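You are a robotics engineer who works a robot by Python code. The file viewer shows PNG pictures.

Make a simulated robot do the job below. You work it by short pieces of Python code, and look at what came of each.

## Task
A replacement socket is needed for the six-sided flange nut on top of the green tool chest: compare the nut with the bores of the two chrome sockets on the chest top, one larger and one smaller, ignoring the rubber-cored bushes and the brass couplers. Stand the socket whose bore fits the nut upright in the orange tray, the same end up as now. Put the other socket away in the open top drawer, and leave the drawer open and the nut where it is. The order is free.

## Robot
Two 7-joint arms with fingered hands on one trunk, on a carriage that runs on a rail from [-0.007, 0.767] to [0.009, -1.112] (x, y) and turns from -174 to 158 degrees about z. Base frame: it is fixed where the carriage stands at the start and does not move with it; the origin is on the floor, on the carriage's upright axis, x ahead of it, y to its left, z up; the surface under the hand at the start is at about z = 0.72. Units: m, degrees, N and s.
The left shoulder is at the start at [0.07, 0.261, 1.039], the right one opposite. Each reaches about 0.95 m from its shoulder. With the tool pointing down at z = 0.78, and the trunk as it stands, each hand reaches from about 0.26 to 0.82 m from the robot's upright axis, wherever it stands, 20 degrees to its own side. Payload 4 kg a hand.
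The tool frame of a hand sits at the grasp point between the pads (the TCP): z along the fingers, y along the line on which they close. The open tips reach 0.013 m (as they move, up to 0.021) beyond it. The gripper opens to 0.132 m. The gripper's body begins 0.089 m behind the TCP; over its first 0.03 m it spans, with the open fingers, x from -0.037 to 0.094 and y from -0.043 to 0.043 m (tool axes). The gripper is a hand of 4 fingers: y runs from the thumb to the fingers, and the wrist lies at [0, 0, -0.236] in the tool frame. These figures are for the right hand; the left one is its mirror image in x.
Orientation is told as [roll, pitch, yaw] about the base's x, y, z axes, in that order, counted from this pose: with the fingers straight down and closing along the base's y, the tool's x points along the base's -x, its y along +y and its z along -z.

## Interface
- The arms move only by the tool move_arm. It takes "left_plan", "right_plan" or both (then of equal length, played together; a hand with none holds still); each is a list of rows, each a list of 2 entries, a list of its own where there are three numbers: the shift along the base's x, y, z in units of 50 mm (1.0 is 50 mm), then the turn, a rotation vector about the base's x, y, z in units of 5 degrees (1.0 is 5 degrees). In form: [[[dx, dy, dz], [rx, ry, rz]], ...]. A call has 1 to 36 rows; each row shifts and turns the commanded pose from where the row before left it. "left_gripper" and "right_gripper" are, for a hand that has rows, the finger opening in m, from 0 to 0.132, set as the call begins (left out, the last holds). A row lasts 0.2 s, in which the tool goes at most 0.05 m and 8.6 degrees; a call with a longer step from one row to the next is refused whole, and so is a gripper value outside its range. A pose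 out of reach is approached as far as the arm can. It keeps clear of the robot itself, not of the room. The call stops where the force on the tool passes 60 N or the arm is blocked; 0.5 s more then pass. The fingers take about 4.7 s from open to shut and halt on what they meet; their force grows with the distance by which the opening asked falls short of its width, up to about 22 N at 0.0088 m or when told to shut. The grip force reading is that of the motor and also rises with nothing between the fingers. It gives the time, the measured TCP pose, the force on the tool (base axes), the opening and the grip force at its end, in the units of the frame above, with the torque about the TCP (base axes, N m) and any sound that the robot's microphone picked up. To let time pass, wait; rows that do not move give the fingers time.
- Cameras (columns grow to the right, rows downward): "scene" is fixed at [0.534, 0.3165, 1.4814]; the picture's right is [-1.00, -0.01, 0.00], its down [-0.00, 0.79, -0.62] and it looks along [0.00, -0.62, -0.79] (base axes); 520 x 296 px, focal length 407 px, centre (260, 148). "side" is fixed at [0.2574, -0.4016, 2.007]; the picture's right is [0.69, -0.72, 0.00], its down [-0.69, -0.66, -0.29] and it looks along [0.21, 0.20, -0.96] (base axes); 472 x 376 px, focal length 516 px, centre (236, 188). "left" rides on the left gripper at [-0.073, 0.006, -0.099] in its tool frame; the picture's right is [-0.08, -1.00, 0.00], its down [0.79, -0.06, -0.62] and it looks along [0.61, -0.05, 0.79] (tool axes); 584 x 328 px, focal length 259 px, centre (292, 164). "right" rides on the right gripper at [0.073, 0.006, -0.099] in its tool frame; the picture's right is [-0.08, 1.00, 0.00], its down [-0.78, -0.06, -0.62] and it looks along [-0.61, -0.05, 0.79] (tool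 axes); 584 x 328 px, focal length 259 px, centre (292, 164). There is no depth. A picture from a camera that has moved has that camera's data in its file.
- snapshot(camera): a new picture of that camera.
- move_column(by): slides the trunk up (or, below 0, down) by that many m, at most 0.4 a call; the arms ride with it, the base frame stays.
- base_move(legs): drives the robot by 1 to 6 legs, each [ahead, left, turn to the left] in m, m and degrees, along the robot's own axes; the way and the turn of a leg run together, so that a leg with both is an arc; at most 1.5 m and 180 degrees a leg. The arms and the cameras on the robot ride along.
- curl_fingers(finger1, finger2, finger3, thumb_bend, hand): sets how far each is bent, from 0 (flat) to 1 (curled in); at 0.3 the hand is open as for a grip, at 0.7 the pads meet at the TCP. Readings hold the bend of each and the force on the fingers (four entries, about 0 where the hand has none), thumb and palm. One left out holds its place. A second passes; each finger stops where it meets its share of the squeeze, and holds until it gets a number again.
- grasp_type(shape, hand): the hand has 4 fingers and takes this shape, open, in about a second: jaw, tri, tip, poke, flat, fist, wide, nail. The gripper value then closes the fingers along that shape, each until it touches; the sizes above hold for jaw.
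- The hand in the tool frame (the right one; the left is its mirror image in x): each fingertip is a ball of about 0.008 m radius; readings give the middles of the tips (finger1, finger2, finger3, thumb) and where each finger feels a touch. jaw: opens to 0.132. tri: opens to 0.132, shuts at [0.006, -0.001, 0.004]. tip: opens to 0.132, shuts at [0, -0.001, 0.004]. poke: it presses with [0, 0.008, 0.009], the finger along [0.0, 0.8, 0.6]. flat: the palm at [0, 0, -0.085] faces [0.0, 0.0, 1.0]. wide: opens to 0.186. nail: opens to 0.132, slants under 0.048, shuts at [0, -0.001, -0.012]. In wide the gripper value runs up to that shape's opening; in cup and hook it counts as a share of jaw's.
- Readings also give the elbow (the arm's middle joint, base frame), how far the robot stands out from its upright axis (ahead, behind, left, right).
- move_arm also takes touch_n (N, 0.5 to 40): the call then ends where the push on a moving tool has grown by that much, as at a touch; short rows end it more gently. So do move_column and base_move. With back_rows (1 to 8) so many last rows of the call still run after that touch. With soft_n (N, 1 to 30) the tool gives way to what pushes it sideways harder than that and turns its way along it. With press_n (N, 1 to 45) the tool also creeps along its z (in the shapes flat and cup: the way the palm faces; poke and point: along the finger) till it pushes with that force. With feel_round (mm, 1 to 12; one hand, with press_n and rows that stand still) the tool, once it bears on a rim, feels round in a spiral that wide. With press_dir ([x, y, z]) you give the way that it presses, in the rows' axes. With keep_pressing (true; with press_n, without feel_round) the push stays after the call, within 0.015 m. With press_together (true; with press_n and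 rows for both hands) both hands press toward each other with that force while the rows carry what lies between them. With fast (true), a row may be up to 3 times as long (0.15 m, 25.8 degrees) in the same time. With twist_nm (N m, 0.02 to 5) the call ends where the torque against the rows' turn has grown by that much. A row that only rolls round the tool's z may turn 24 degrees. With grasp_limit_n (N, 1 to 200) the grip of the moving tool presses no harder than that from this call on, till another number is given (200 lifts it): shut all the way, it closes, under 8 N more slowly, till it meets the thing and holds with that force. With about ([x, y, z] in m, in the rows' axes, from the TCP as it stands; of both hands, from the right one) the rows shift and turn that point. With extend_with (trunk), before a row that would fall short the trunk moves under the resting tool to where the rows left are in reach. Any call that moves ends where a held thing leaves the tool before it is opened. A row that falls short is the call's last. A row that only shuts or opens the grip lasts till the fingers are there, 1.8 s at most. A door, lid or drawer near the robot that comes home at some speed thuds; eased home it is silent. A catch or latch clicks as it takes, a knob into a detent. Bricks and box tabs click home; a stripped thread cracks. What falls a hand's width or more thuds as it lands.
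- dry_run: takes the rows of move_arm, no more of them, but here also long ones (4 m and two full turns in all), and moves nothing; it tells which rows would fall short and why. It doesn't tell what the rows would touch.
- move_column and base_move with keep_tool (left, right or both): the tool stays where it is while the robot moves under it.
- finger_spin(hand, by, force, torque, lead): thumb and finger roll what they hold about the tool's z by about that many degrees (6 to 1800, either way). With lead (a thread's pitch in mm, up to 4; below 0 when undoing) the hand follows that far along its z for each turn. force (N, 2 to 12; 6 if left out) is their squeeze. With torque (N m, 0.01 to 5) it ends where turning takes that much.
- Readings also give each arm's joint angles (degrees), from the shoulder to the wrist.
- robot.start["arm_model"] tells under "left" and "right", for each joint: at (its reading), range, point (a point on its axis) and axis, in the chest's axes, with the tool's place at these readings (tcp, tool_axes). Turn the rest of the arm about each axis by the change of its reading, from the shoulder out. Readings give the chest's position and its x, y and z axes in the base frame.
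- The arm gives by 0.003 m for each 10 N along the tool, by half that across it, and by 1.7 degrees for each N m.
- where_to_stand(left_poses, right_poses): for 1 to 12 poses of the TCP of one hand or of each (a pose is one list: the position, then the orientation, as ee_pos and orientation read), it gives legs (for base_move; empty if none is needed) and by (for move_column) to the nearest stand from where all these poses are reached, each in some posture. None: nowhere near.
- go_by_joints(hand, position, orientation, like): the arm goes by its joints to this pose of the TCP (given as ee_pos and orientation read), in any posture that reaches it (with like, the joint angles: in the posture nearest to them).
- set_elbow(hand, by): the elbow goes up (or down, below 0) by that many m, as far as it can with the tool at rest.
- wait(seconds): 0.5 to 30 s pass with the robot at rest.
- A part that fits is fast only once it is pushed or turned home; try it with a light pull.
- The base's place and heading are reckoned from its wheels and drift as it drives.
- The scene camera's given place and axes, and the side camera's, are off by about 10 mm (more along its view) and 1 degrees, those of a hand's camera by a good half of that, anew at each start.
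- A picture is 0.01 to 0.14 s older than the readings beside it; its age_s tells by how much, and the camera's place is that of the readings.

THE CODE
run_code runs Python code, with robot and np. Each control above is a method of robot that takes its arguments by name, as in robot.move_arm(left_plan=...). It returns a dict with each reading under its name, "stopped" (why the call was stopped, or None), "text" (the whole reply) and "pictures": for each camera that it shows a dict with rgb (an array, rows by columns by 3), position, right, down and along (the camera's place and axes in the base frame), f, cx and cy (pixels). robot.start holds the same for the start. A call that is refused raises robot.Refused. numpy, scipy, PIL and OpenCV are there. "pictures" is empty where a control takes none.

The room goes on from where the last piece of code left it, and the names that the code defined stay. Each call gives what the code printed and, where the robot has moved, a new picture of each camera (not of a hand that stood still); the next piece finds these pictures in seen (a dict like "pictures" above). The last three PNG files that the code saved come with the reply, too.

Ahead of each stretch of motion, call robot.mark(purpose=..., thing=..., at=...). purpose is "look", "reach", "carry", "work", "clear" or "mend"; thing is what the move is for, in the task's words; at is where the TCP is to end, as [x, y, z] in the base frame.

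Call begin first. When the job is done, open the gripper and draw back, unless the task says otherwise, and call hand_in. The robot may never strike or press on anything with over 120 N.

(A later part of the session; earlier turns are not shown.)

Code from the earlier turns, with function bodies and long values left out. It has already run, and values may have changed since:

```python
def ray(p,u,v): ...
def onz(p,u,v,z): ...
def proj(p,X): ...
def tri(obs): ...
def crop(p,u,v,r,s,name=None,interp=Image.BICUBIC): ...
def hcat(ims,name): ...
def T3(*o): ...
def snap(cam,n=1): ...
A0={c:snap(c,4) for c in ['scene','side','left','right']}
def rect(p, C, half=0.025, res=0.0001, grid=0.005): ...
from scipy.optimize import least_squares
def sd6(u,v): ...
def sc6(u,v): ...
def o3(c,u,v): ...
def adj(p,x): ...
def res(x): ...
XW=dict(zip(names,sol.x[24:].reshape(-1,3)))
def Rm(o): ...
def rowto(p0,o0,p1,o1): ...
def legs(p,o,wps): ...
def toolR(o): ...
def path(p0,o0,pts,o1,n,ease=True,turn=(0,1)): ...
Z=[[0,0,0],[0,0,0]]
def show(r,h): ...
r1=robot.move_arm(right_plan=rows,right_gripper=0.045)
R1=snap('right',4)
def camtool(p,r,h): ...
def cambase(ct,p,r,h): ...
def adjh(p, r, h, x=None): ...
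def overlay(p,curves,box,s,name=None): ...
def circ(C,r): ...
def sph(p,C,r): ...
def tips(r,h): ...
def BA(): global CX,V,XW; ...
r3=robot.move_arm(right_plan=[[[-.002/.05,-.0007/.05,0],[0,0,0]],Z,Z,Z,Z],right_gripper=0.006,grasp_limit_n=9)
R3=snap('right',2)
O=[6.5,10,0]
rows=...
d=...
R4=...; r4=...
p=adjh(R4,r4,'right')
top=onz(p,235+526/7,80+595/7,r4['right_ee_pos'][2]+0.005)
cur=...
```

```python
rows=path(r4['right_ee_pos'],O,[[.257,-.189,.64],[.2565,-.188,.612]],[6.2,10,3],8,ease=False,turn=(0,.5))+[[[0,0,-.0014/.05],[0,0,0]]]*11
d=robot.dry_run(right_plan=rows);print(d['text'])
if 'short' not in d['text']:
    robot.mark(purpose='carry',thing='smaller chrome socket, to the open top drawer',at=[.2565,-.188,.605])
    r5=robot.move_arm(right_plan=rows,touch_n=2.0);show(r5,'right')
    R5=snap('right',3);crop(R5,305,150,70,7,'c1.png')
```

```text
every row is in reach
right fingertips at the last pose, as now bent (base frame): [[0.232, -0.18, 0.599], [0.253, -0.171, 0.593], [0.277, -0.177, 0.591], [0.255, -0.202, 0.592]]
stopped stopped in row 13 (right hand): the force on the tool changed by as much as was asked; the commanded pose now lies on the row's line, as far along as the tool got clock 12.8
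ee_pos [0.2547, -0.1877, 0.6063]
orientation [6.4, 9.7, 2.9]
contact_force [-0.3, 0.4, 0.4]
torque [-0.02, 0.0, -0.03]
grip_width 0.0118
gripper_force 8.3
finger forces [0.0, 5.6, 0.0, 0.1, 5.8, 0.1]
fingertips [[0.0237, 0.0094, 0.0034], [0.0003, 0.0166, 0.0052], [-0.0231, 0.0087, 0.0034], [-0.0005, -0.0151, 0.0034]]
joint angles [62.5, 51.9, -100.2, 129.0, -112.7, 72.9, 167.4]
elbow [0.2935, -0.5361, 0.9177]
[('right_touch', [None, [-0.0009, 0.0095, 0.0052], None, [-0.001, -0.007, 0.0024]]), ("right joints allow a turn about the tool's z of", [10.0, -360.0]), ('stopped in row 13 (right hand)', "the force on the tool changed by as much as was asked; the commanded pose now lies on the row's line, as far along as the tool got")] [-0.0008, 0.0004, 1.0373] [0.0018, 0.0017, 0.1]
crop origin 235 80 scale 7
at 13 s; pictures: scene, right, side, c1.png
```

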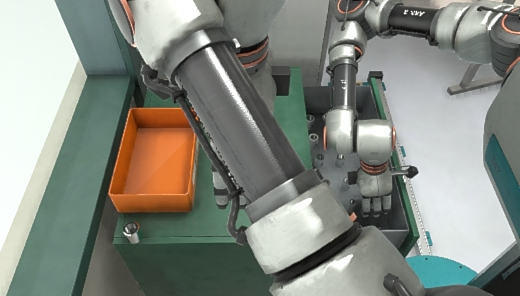

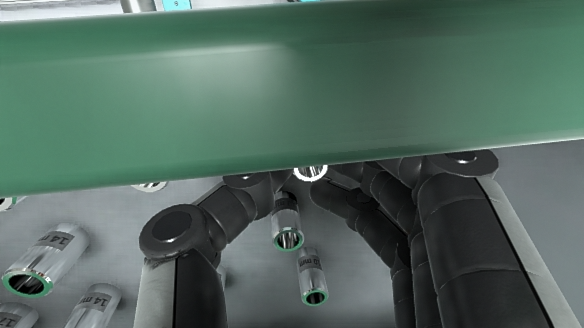

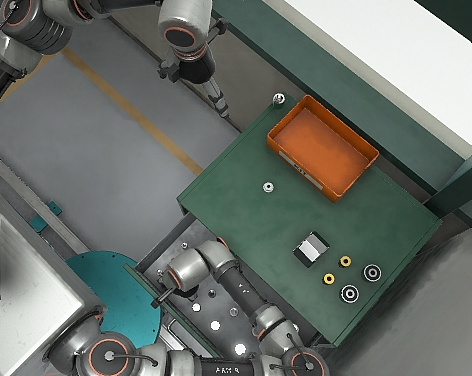

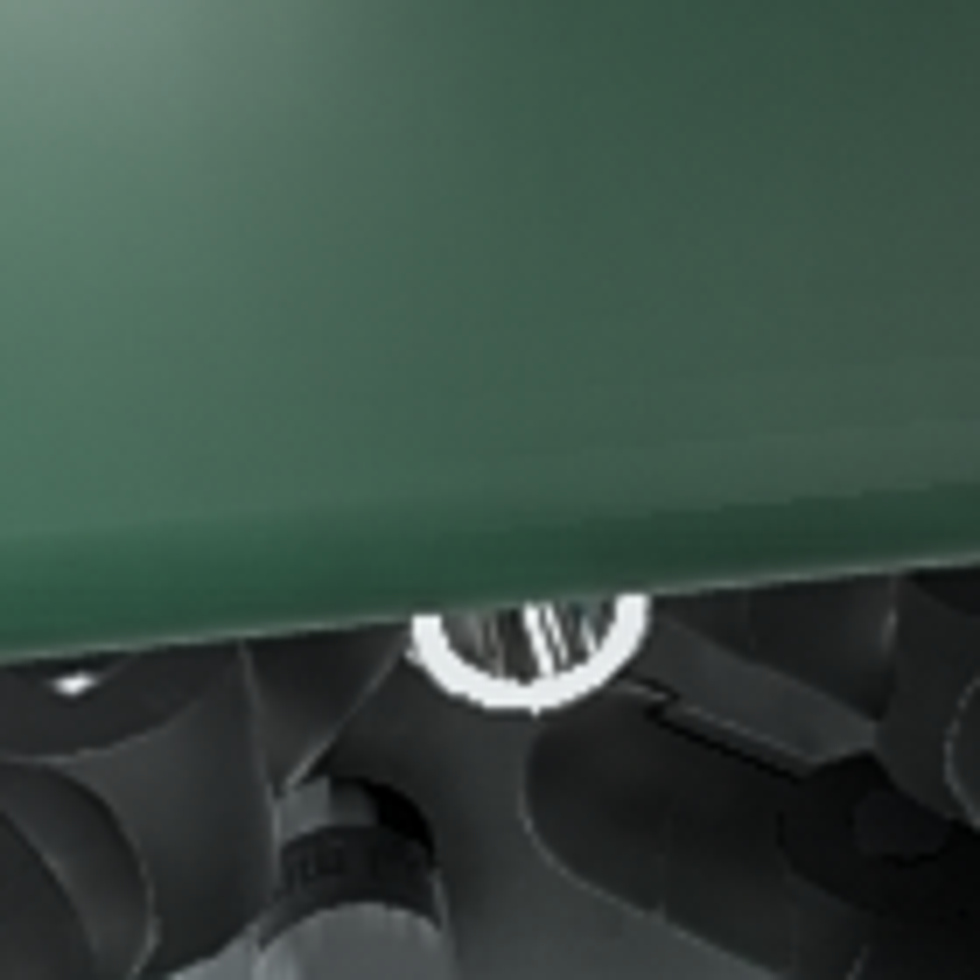

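```python
p4=adjh(R4,r4,'right');p5=adjh(R5,r5,'right')
cur=[]
for n,a,b,rad in (('c2',(40+1097/4,10+868/4),(315.5,297),.008),('b2',(235+393/7,80+685/7),(289,239.5),.008),('b4',(40+256/4,10+819/4),(27.5,283),.0108)):
    X=onz(p5,*b,.611);print(n,tri([(p4,*a),(p5,*b)]),X,onz(p4,*a,.611))
    cur+=[(proj(p5,circ(X,rad)),(255,0,0)),(proj(p5,circ([X[0],X[1],.576],rad)),(255,255,0))]
print('span a1-a4 at .611',np.linalg.norm(onz(p4,40+1422/4,10+330/4,.611)-onz(p4,40+168/4,10+520/4,.611)),'map',np.linalg.norm(XW['a1']-XW['a4']))
overlay(R5,cur,(0,150,380,328),4,'c1.png')
```

```text
c2 (array([ 0.3532, -0.1832,  0.6092]), [[0.9, -0.2], [-1.3, 0.2]]) [ 0.3506 -0.1827  0.611 ] [ 0.3516 -0.1842  0.611 ]
b2 (array([ 0.305 , -0.1978,  0.6051]), [[1.1, -0.1], [-1.5, 0.1]]) [ 0.2993 -0.1972  0.611 ] [ 0.3014 -0.1989  0.611 ]
b4 (array([ 0.3143, -0.3412,  0.6078]), [[0.2, 0.1], [-0.2, -0.1]]) [ 0.3109 -0.3371  0.611 ] [ 0.3121 -0.3387  0.611 ]
span a1-a4 at .611 0.20263574444369373 map 0.20310847187460823
at 13 s; pictures: c1.png
```

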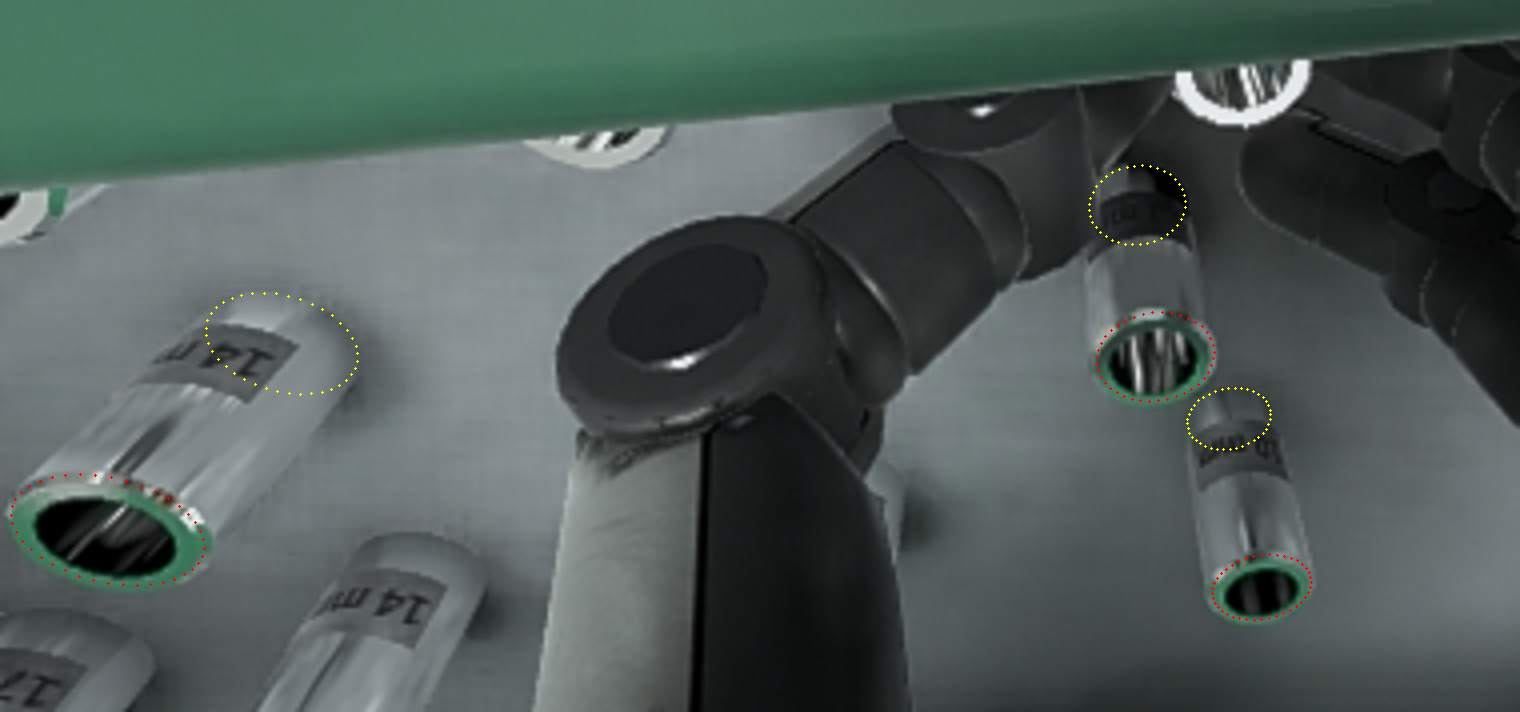

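```python
p0=np.array(r5['right_ee_pos'])
rows=[Z]*4+path(p0,r5['right_orientation'],[p0+[0,0,.03],[.275,-.20,.70],[.34,-.255,.80],[.40,-.28,.85]],[0,0,45],14,turn=(0.3,1))
d=robot.dry_run(right_plan=rows);print(d['text'])
if 'short' not in d['text']:
    robot.mark(purpose='clear',thing='smaller chrome socket, in the drawer',at=[.40,-.28,.85])
    r6=robot.move_arm(right_plan=rows,right_gripper=0.036);show(r6,'right')
    sd6p=snap('side',3);sc6p=snap('scene',3)
    hcat([crop(sd6p,200,290,55,7),crop(sc6p,355,185,55,7)],'c1.png')
```

```text
every row is in reach
right fingertips at the last pose, as now bent (base frame): [[0.378, -0.29, 0.848], [0.389, -0.269, 0.845], [0.41, -0.257, 0.848], [0.411, -0.29, 0.848]]
stopped None clock 17.9
ee_pos [0.3998, -0.2794, 0.8502]
orientation [-0.4, 0.5, 45.1]
contact_force [0.2, 0.1, 1.4]
torque [0.01, -0.04, 0.02]
grip_width 0.0363
gripper_force 0.2
finger forces [0.1, 0.0, 0.1, 0.1, 0.1, 0.1]
fingertips [[0.0236, 0.0261, 0.0053], [-0.0005, 0.0262, 0.0048], [-0.0226, 0.0257, 0.0046], [-0.0007, -0.0279, 0.0026]]
joint angles [91.8, 63.0, -83.4, 123.0, -85.0, 96.9, 105.2]
elbow [0.2663, -0.5806, 1.0481]
[("right joints allow a turn about the tool's z of", [60.0, -270.0])] [-0.0007, 0.0003, 1.0371] [0.0018, 0.0017, 0.1]
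crop origin 145 235 scale 7
crop origin 300 130 scale 7
at 18 s; pictures: scene, right, side, c1.png
```

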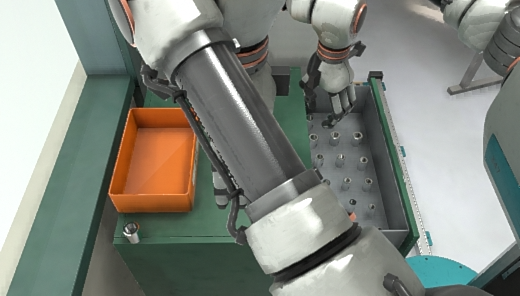

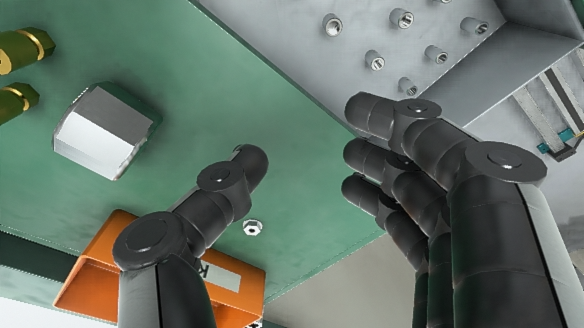

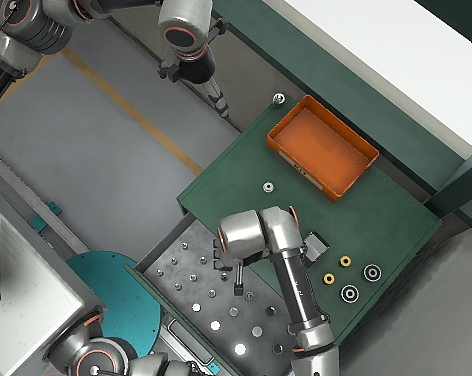

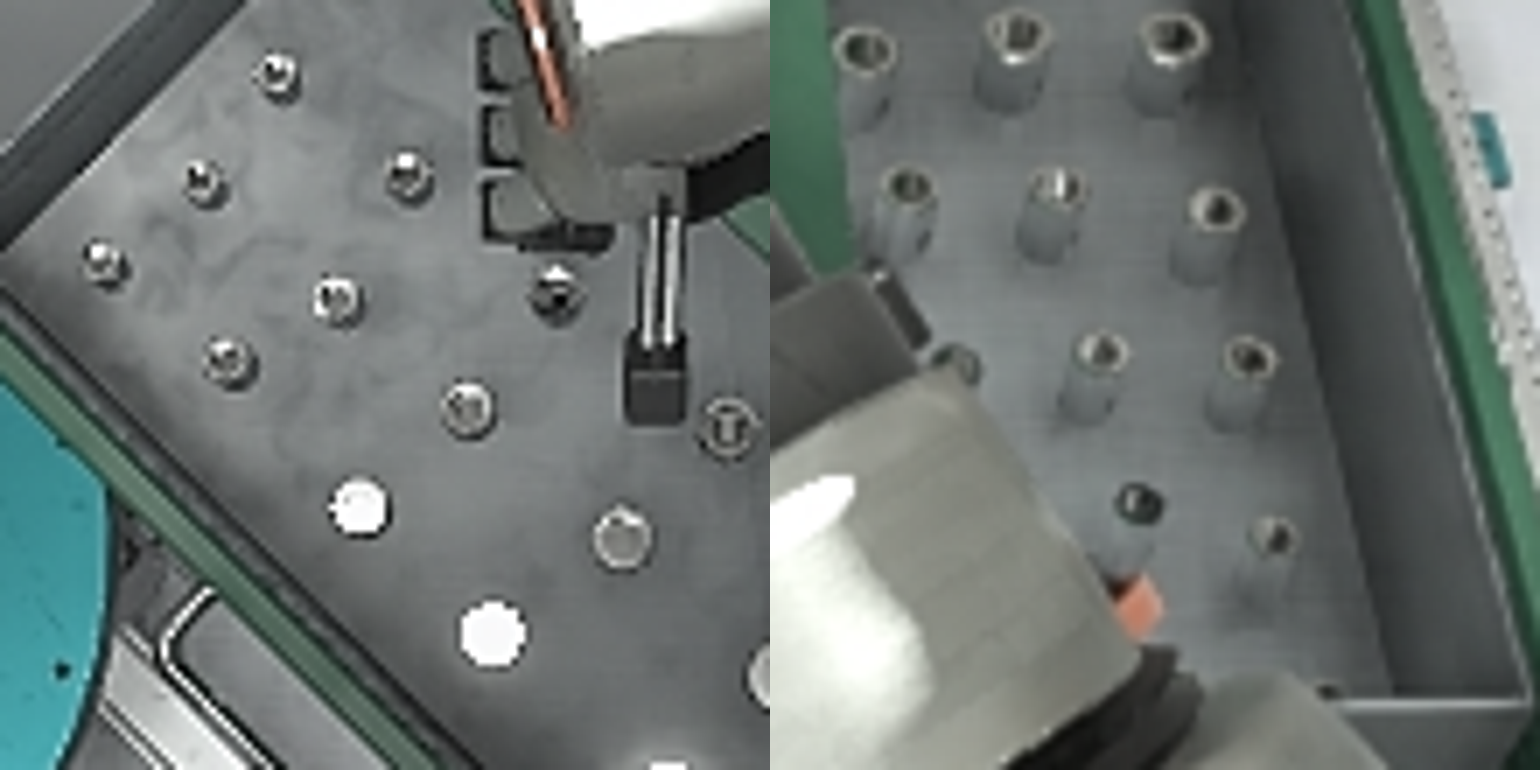

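```python
def vline(p,u,v):
    o,d=ray(p,u,v);return o[:2],d[:2]/np.linalg.norm(d[:2])
def cross2(*ls):
    A=np.zeros((2,2));b=np.zeros(2)
    for o,d in ls: M=np.eye(2)-np.outer(d,d);A+=M;b+=M@o
    return np.linalg.solve(A,b)
pR1=adjh(R1,r1,'right')
for l in (vline(V['scene'],1005/3,2/3),vline(V['scene'],965/3,250/3),vline(pR1,2,22),vline(pR1,108,24),vline(pR1,2,2),vline(V['left'],1752/3,520/3),vline(V['left'],1590/3,400/3)): print(l)
E=cross2(vline(V['scene'],1005/3,2/3),vline(pR1,2,4),vline(V['left'],1752/3,520/3));print(E)
for q in (.9,1.0,1.1,1.3): print(q,proj(V['scene'],[*E,q]),proj(V['side'],[*E,q]))
crop(A0['scene'],320,50,50,8,'c1.png')
overlay(R1,[],(0,0,200,160),5,'c2.png')
overlay(r4['pictures']['side'],[],(272,176,472,376),5,'c3.png')
```

```text
(array([0.5396, 0.3182]), array([-0.2082, -0.9781]))
(array([0.5396, 0.3182]), array([-0.2106, -0.9776]))
(array([ 0.3723, -0.4011]), array([-0.0867, -0.9962]))
(array([ 0.3723, -0.4011]), array([-0.0837, -0.9965]))
(array([ 0.3723, -0.4011]), array([-0.146 , -0.9893]))
(array([ 0.6329, -0.0017]), array([-0.4221, -0.9066]))
(array([ 0.6329, -0.0017]), array([-0.4196, -0.9077]))
[ 0.3384 -0.6336]
0.9 [334.7939  -1.0782] [349.6826 398.8299]
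1.0 [341.2866 -39.3277] [361.719  404.6882]
1.1 [348.9198 -84.2956] [376.5359 411.8997]
1.3 [ 369.0654 -202.9761] [419.5237 432.8223]
crop origin 270 0 scale 8
Traceback (most recent call last):
  File "code19", line 14, in <module>
    overlay(r4['pictures']['side'],[],(272,176,472,376),5,'c3.png')
            ~~~~~~~~~~~~~~^^^^^^^^
KeyError: 'side'
at 18 s; pictures: c1.png, c2.png
```

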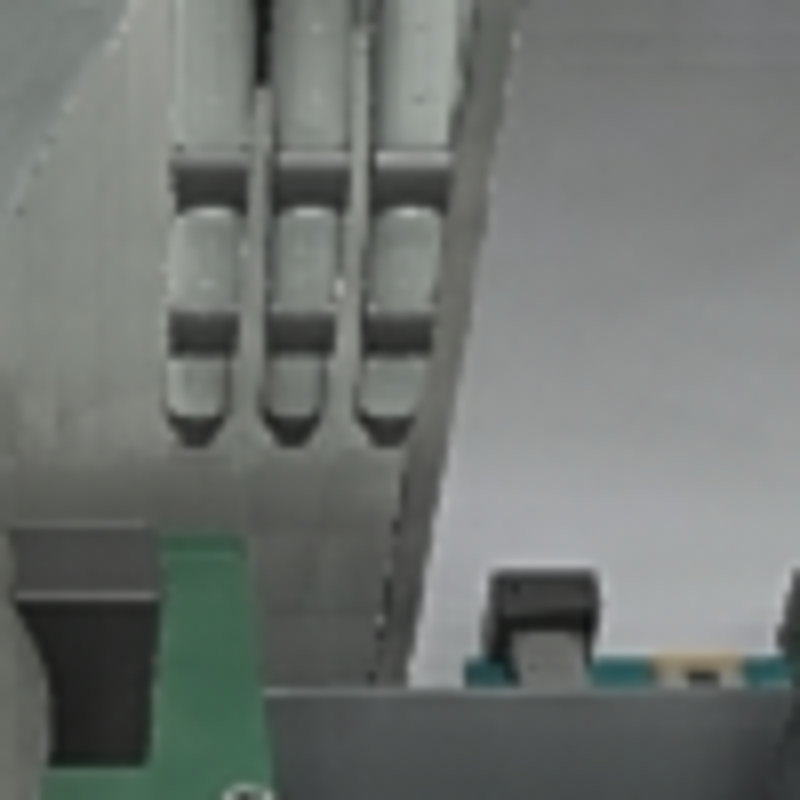

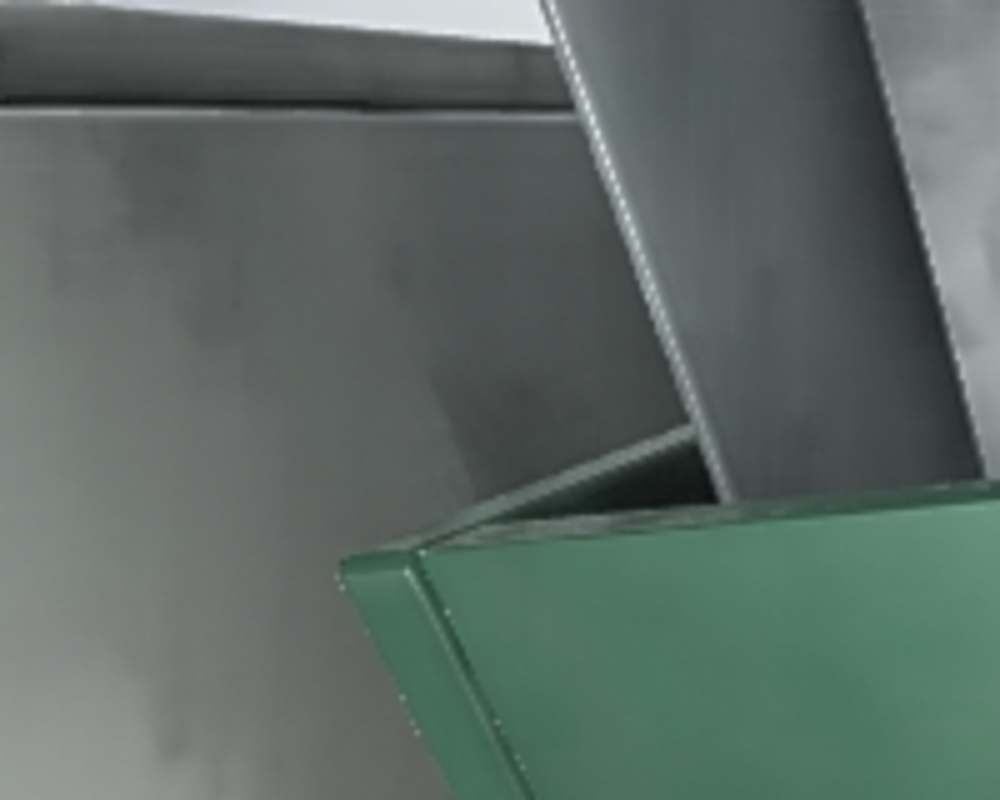

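```python
robot.mark(purpose='reach',thing='larger chrome socket',at=[.781,-.05,.757])
r7=robot.base_move(legs=[[0,0,30]]);show(r7,'right');print(r7['left_ee_pos'],r7['chest axes'])
OG=[0,0,90]
print(robot.dry_run(right_plan=legs(r7['right_ee_pos'],r7['right_orientation'],[([.74,-.047,.84],OG),([.781,-.05,.80],OG),([.781,-.05,.752],OG),([.781,-.05,.85],OG),([.75,-.21,.85],OG),([.75,-.22,.755],OG),([.75,-.22,.86],OG),([.62,-.22,.92],OG)]))['text'])
```

```text
stopped None clock 19.8
ee_pos [0.4867, -0.0417, 0.8514]
orientation [-0.3, 0.5, 75.1]
contact_force [-0.1, -0.3, -0.1]
torque [0.04, 0.0, -0.04]
grip_width 0.0363
gripper_force 0.0
finger forces [0.0, 0.0, 0.1, 0.0, 0.0, 0.0]
fingertips [[0.0236, 0.0261, 0.0053], [-0.0005, 0.0262, 0.0048], [-0.0226, 0.0257, 0.0046], [-0.0007, -0.0279, 0.0026]]
joint angles [91.8, 62.9, -83.4, 122.9, -85.0, 97.0, 105.3]
elbow [0.5234, -0.3665, 1.0435]
[] [0.0002, -0.0005, 1.0375] [0.0017, -0.0001, 29.9]
[0.4856, 0.276, 1.0627] [[0.8655, 0.501, 0.0001], [-0.501, 0.8655, 0.0005], [0.0002, -0.0005, 1.0]]
every row is in reach
right fingertips at the last pose, as now bent (base frame): [[0.593, -0.243, 0.915], [0.593, -0.22, 0.915], [0.593, -0.197, 0.915], [0.647, -0.22, 0.917]]
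at 20 s; pictures: scene, right, left, side
```

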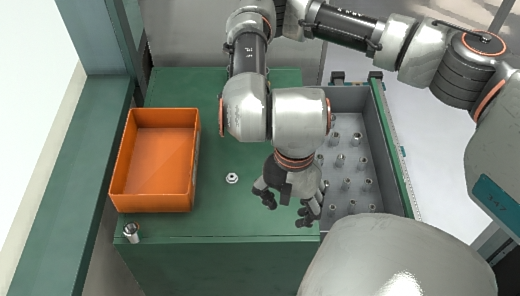

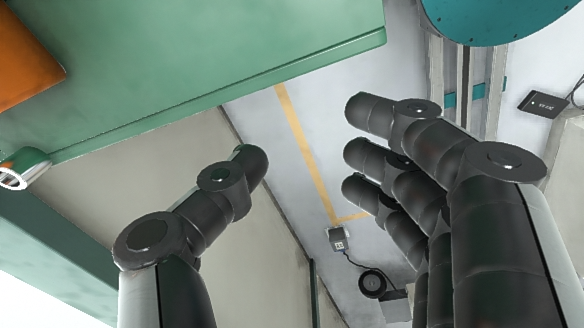

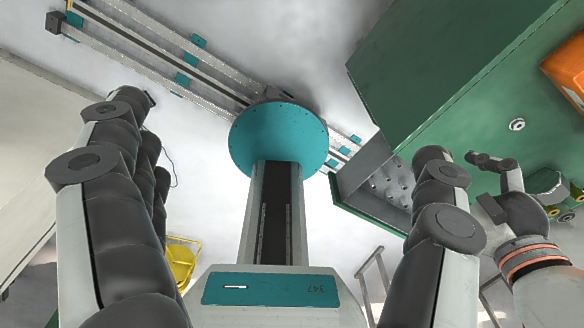

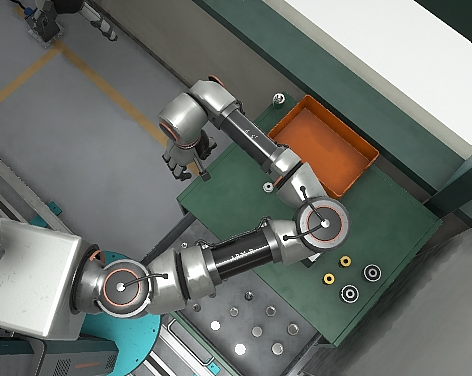

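```python
R7=snap('right',3);p7=adjh(R7,r7,'right')
Lg=onz(p7,12,178,.761)
print('chestNL',onz(p7,386.5,42,.7245),XW['chestNL'],'large',Lg,XW['large'],'trayNL',onz(p7,67,76,.7936),XW['trayNL'])
OG=[3,0,90]
if np.linalg.norm(Lg-XW['large'])<0.012:
    robot.mark(purpose='reach',thing='larger chrome socket',at=[.781,-.05,.754])
    r8=robot.move_arm(right_plan=path(r7['right_ee_pos'],r7['right_orientation'],[[.73,-.046,.84],[.781,-.049,.803]],OG,10),right_gripper=0.056)
    show(r8,'right')
    R8=snap('right',4);p8=adjh(R8,r8,'right')
    cur=[(sph(p8,t,0.008),(255,255,0)) for t in tips(r8,'right')]
    cur+=[(proj(p8,circ(XW['large'],0.0145)),(255,0,0)),(proj(p8,circ([*XW['large'][:2],.725],0.0145)),(255,0,0))]
    overlay(R8,cur,(200,40,420,220),6,'c1.png')
    u,v=proj(p8,XW['large']);crop(R8,u,v-8,42,12,'c2.png')
```

```text
chestNL [ 0.4127 -0.0465  0.7245] [ 0.4079 -0.0466  0.7245] large [ 0.7773 -0.053   0.761 ] [ 0.7805 -0.0519  0.761 ] trayNL [ 0.6136 -0.1124  0.7936] [ 0.6702 -0.1099  0.7936]
stopped None clock 22.3
ee_pos [0.7792, -0.0491, 0.8012]
orientation [3.4, 0.4, 89.9]
contact_force [0.3, 0.6, -0.4]
torque [0.01, -0.02, -0.01]
grip_width 0.0551
gripper_force 0.0
finger forces [0.0, 0.0, 0.0, 0.1, 0.1, 0.1]
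fingertips [[0.0232, 0.0357, 0.0048], [0.0004, 0.0366, 0.0049], [-0.0237, 0.0365, 0.005], [-0.0006, -0.0373, 0.0029]]
joint angles [87.0, 48.4, -84.7, 56.5, -91.4, 94.2, 38.3]
elbow [0.5551, -0.278, 1.0268]
[("right joints allow a turn about the tool's z of", [130.0, -210.0])] [-0.0003, 0.0005, 1.0404] [0.0017, -0.0, 29.9]
crop origin 259 73 scale 12
at 22 s; pictures: scene, right, side, c1.png, c2.png
```

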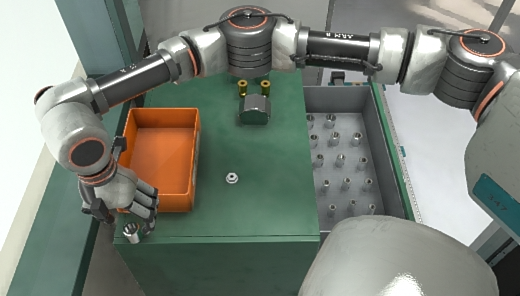

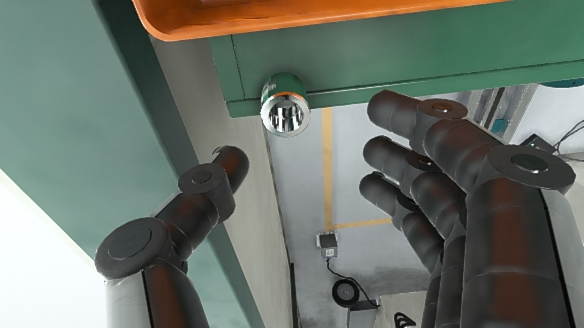

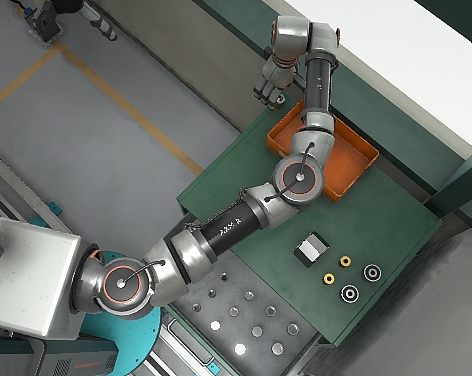

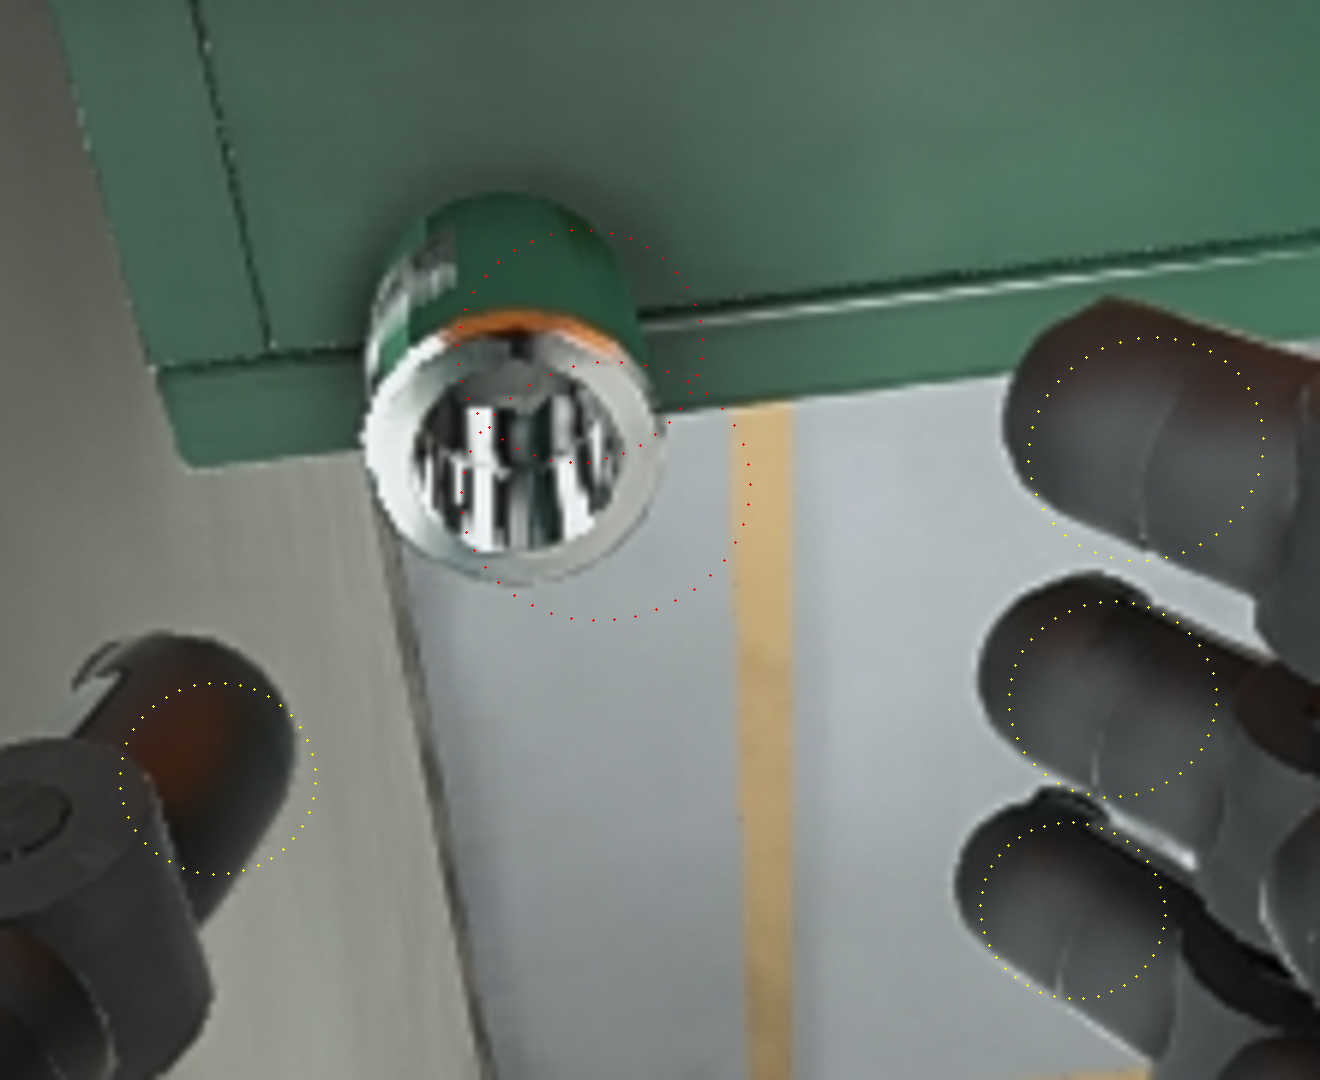

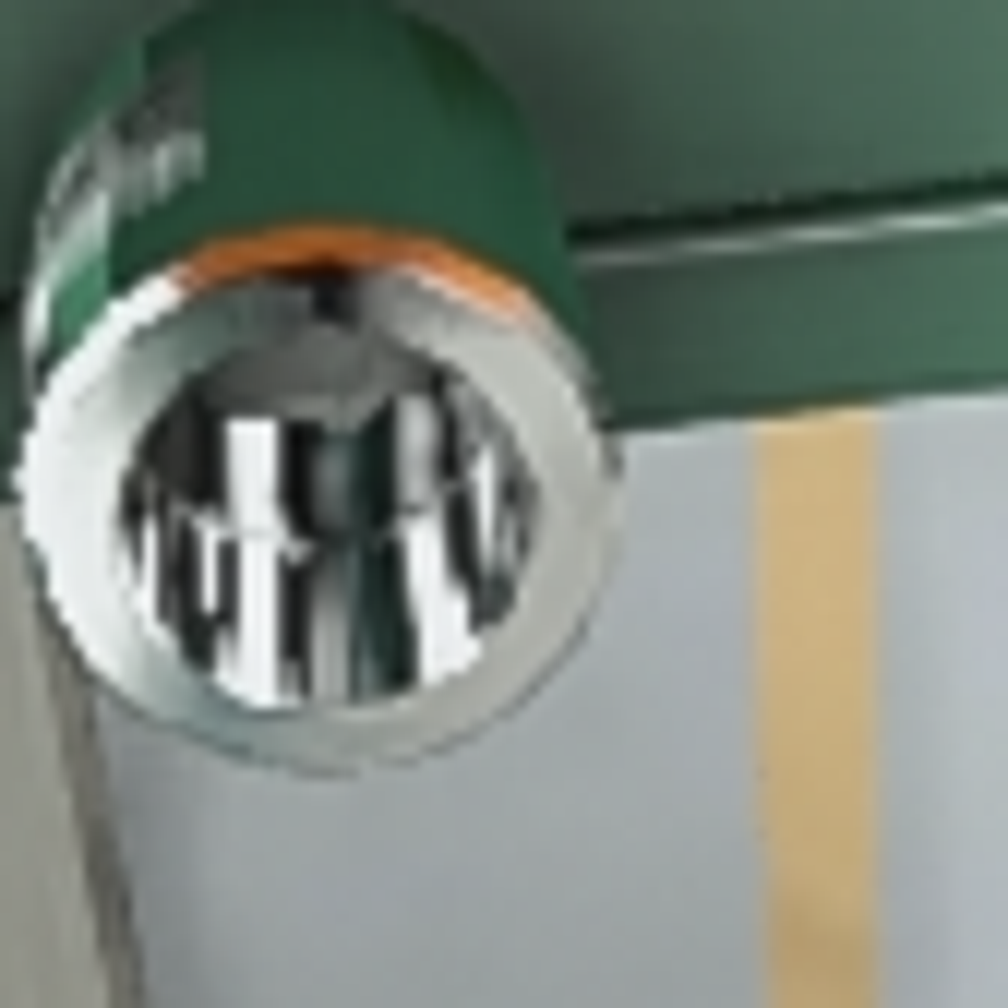

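```python
for p,r in ((R1,r1),(R4,r4),(R5,r5),(R7,r7),(R8,r8)):
    c=camtool(p,r,'right');print([c[k] for k in ['position','right','along']])
CT=camtool(V['R1'],r1,'right');print('CT',[CT[k] for k in ['position','right','along']])
q8=cambase(CT,R8,r8,'right')
rim=np.array([(20,480),(60,615),(170,730),(330,773),(480,728),(585,615),(622,490),(575,370),(470,265),(330,222),(180,265),(70,365)])/12+[259,73]
def fitc(p,uv,z):
    Q=np.array([onz(p,u,v,z)[:2] for u,v in uv])
    s=least_squares(lambda x:np.linalg.norm(Q-x[:2],axis=1)-x[2],[*Q.mean(0),.01]);return s.x,np.abs(s.fun).max()
foot=np.array([(368,320),(385,262),(425,215),(500,192),(570,207),(615,245),(637,305)])/6+[200,40]
for z in (.755,.758,.761,.764): print(z,fitc(q8,rim,z))
for z in (.719,.722,.725): print('foot',z,fitc(q8,foot,z))
print('tray rim',[onz(q8,u,v,.793) for u,v in ((165,41),(300,25),(500,2))])
c,_=fitc(q8,rim,.759)
cur=[(sph(q8,t,0.008),(255,255,0)) for t in tips(r8,'right')]
cur+=[(proj(q8,circ([*c[:2],.759],c[2])),(255,0,0)),(proj(q8,circ([*c[:2],.724],c[2])),(255,0,0))]
overlay(R8,cur,(200,40,420,220),6,'c1.png')
sc8=snap('scene',3);crop(sc8,128,215,40,12,'c2.png')
```

```text
[array([ 0.0715,  0.0043, -0.0985]), array([-0.0776,  0.9969,  0.0014]), array([-0.6138, -0.0489,  0.7879])]
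[array([ 0.0717,  0.0042, -0.0992]), array([-0.0778,  0.9969,  0.0016]), array([-0.615 , -0.0492,  0.7871])]
[array([ 0.0717,  0.0058, -0.1   ]), array([-0.0769,  0.997 , -0.0008]), array([-0.6128, -0.0467,  0.7887])]
[array([ 0.0751,  0.0052, -0.0979]), array([-0.0776,  0.997 ,  0.0008]), array([-0.6155, -0.0485,  0.7867])]
[array([ 0.0754,  0.0023, -0.0982]), array([-0.0781,  0.9969, -0.0007]), array([-0.6166, -0.0478,  0.7858])]
CT [array([ 0.0757, -0.001 , -0.0977]), array([-0.0773,  0.9969,  0.0017]), array([-0.6131, -0.0489,  0.7884])]
0.755 (array([ 0.7872, -0.0512,  0.0151]), np.float64(0.0003919358223723572))
0.758 (array([ 0.7871, -0.0527,  0.0148]), np.float64(0.00038378363402010243))
0.761 (array([ 0.7871, -0.0542,  0.0145]), np.float64(0.00037563144570236864))
0.764 (array([ 0.7871, -0.0557,  0.0142]), np.float64(0.00036747925737466366))
foot 0.719 (array([ 0.7873, -0.0501,  0.0163]), np.float64(0.0001346973624605785))
foot 0.722 (array([ 0.7872, -0.0513,  0.016 ]), np.float64(0.00013245529763016017))
foot 0.725 (array([ 0.7872, -0.0526,  0.0158]), np.float64(0.0001302132327910717))
tray rim [array([ 0.8284, -0.1056,  0.793 ]), array([ 0.7783, -0.1064,  0.793 ]), array([ 0.7051, -0.1074,  0.793 ])]
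crop origin 88 175 scale 12
at 22 s; pictures: c1.png, c2.png
```

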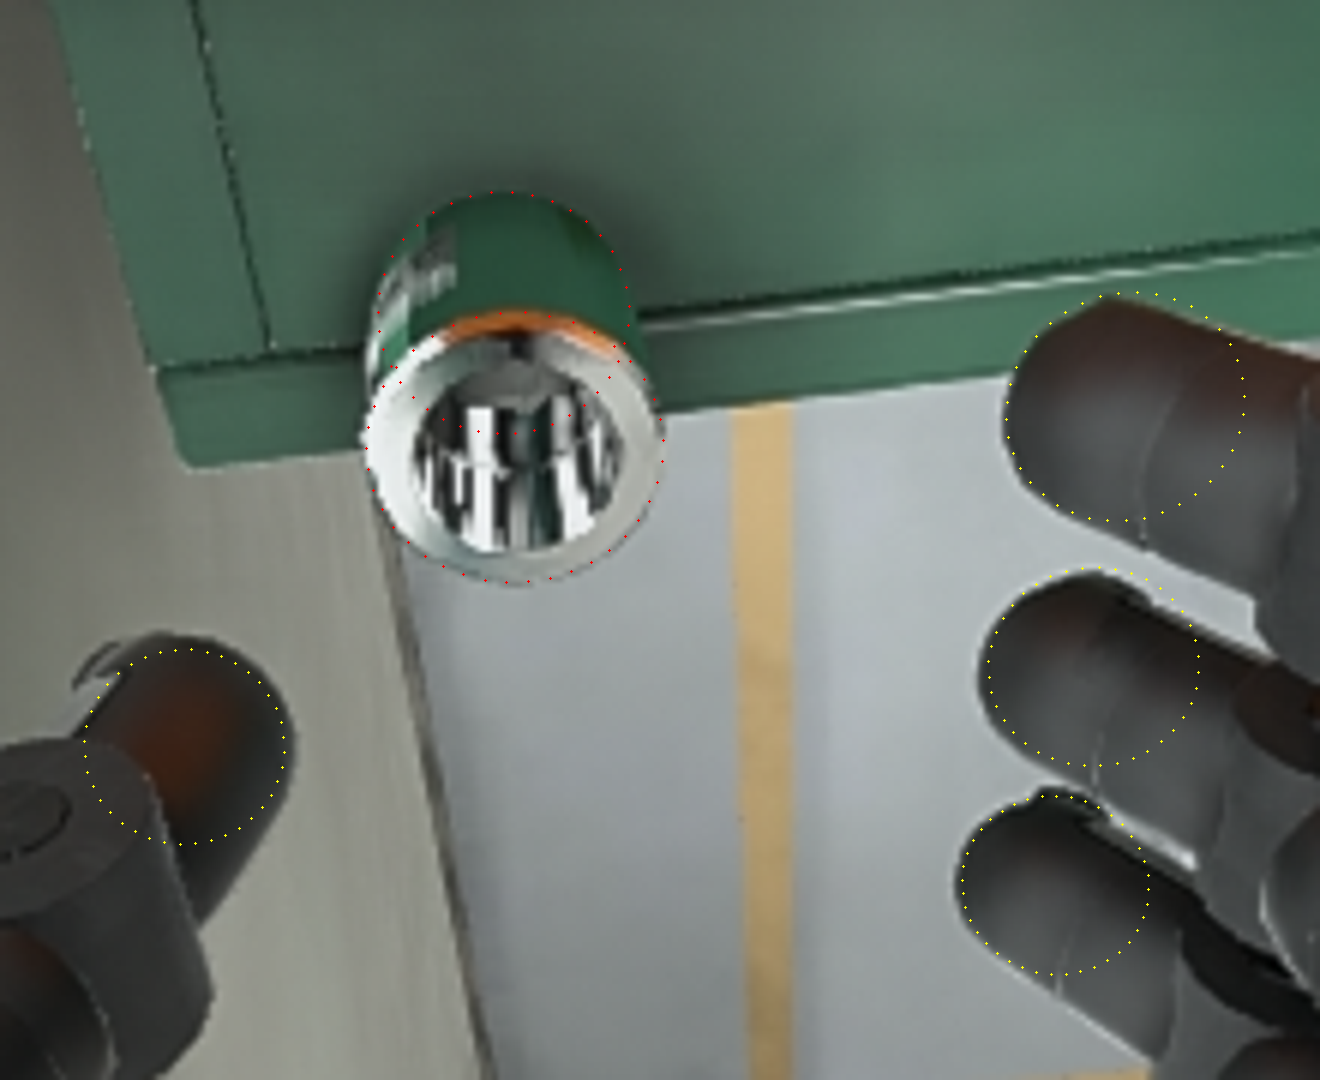

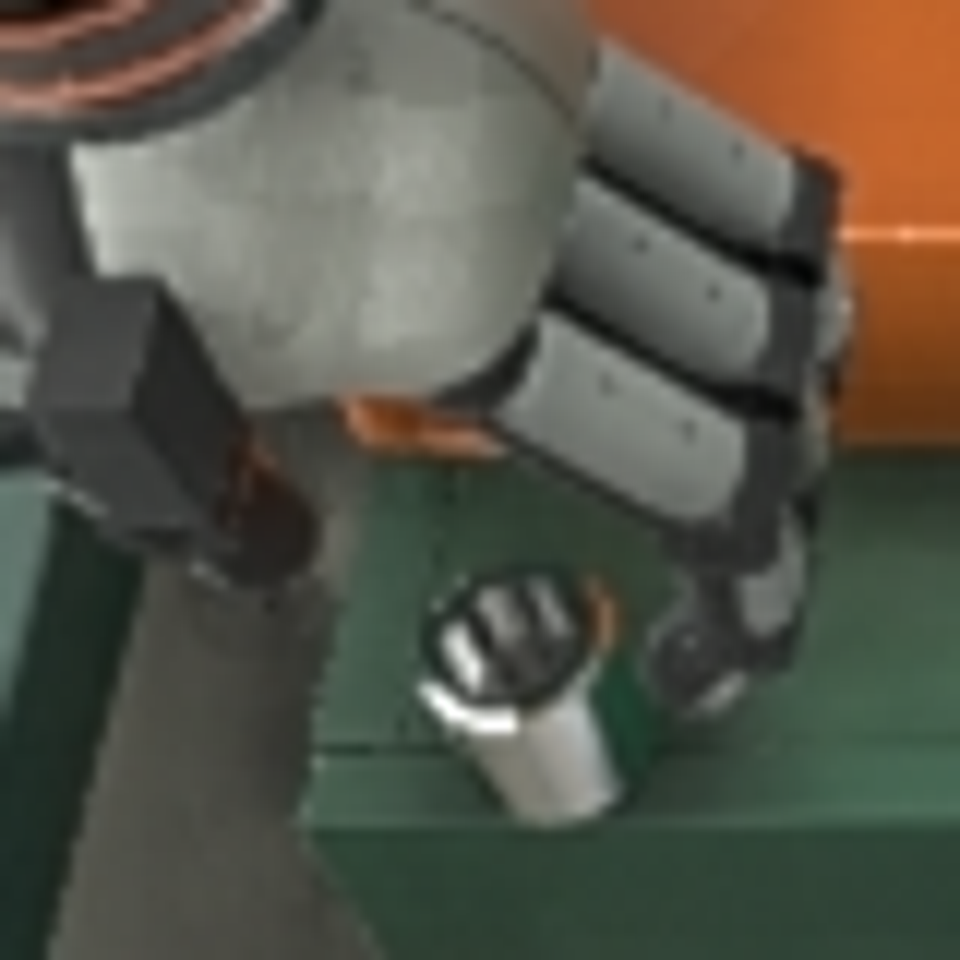

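```python
G2=[.7872,-.0527,.752]
robot.mark(purpose='reach',thing='larger chrome socket',at=G2)
r9=robot.move_arm(right_plan=path(r8['right_ee_pos'],r8['right_orientation'],[[.7868,-.0524,.779],G2],OG,4),right_gripper=0.046)
show(r9,'right')
R9=snap('right',3);q9=cambase(CT,R9,r9,'right');tp=tips(r9,'right')
cur=[(sph(q9,t,0.008),(255,255,0)) for t in tp]
cur+=[(proj(q9,circ([*G2[:2],.758],.0148)),(255,0,0)),(proj(q9,circ([*G2[:2],.723],.0148)),(255,0,0)),(proj(q9,np.linspace(tp[1],tp[3],30)),(0,255,255)),(proj(q9,circ([*G2[:2],.748],0.0005)),(255,0,255))]
overlay(R9,cur,(210,80,410,220),8,'c1.png')
```

```text
stopped None clock 23.5
ee_pos [0.7879, -0.0532, 0.7522]
orientation [2.8, -0.2, 90.0]
contact_force [0.3, -0.2, -0.2]
torque [-0.03, 0.0, 0.01]
grip_width 0.0447
gripper_force 0.0
finger forces [0.0, 0.1, 0.1, 0.1, 0.0, 0.1]
fingertips [[0.0227, 0.0307, 0.0056], [-0.0001, 0.0308, 0.0046], [-0.0223, 0.0312, 0.0053], [-0.0007, -0.0312, 0.003]]
joint angles [82.6, 48.0, -84.9, 54.3, -91.9, 89.0, 36.3]
elbow [0.555, -0.2767, 1.0108]
[("right joints allow a turn about the tool's z of", [130.0, -200.0])] [-0.0003, 0.0004, 1.0404] [0.0017, -0.0, 29.9]
at 23 s; pictures: scene, right, side, c1.png
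```

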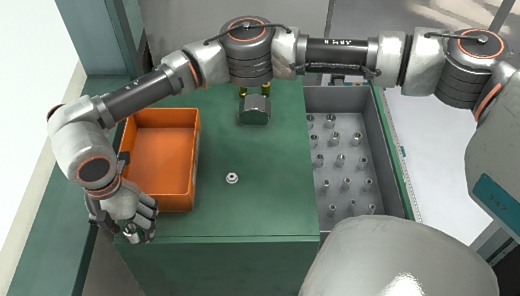

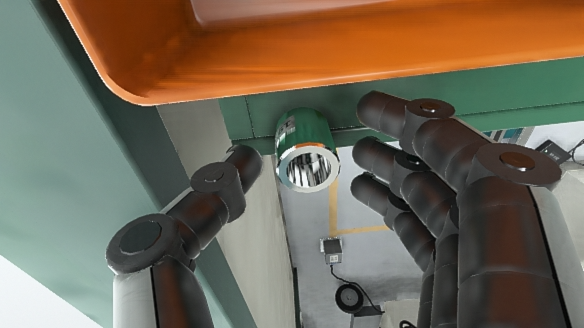

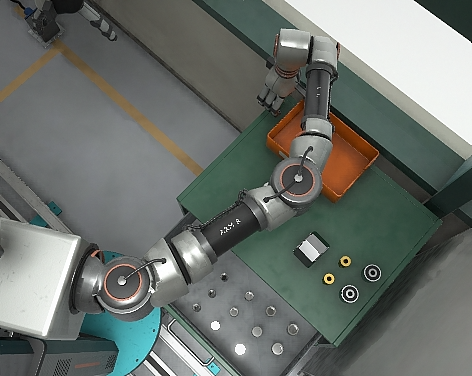

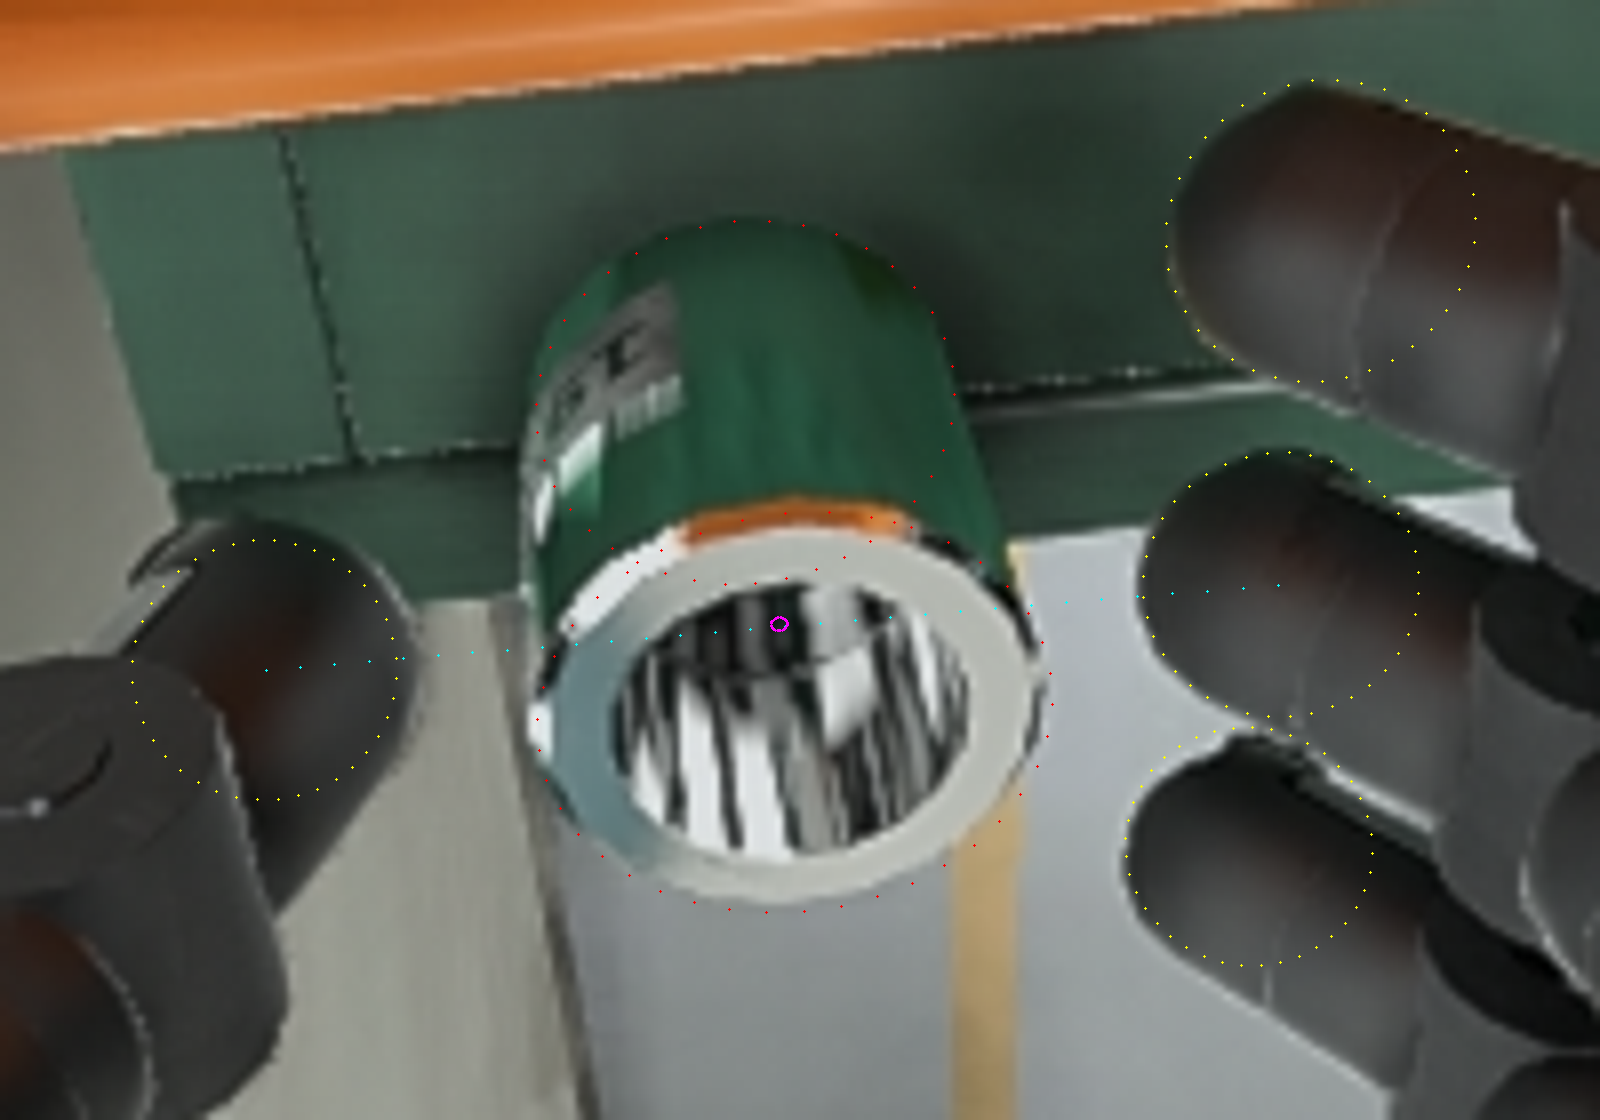

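```python
r10=robot.move_arm(right_plan=[Z],right_gripper=0.017,grasp_limit_n=16)
show(r10,'right')
R10=snap('right',3);q10=cambase(CT,R10,r10,'right')
cur=[(proj(q10,circ([*G2[:2],.758],.0148)),(255,0,0)),(proj(q10,circ([*G2[:2],.723],.0148)),(255,0,0))]
overlay(R10,cur,(210,80,410,220),7,'c1.png')
```

```text
stopped None clock 24.8
ee_pos [0.788, -0.0531, 0.752]
orientation [2.8, -0.2, 89.9]
contact_force [-0.3, 0.5, -0.2]
torque [0.02, -0.02, 0.0]
grip_width 0.0252
gripper_force 15.9
finger forces [0.0, 8.2, 0.2, 0.1, 8.4, 0.0]
fingertips [[0.023, 0.0139, 0.0028], [-0.0003, 0.0251, 0.0058], [-0.0232, 0.0133, 0.002], [-0.0001, -0.0171, 0.0021]]
joint angles [82.6, 48.0, -84.9, 54.3, -91.9, 88.9, 36.3]
elbow [0.555, -0.2767, 1.0108]
[('left_mean force', [-0.11, 0.04, -0.25]), ('right_mean force', [0.16, 0.07, -0.03]), ('right_touch', [None, [-0.0009, 0.0186, 0.0055], None, [-0.0018, -0.0106, 0.0031]]), ("right joints allow a turn about the tool's z of", [130.0, -200.0])] [-0.0002, 0.0004, 1.0404] [0.0017, -0.0, 29.9]
at 25 s; pictures: scene, right, side, c1.png
```

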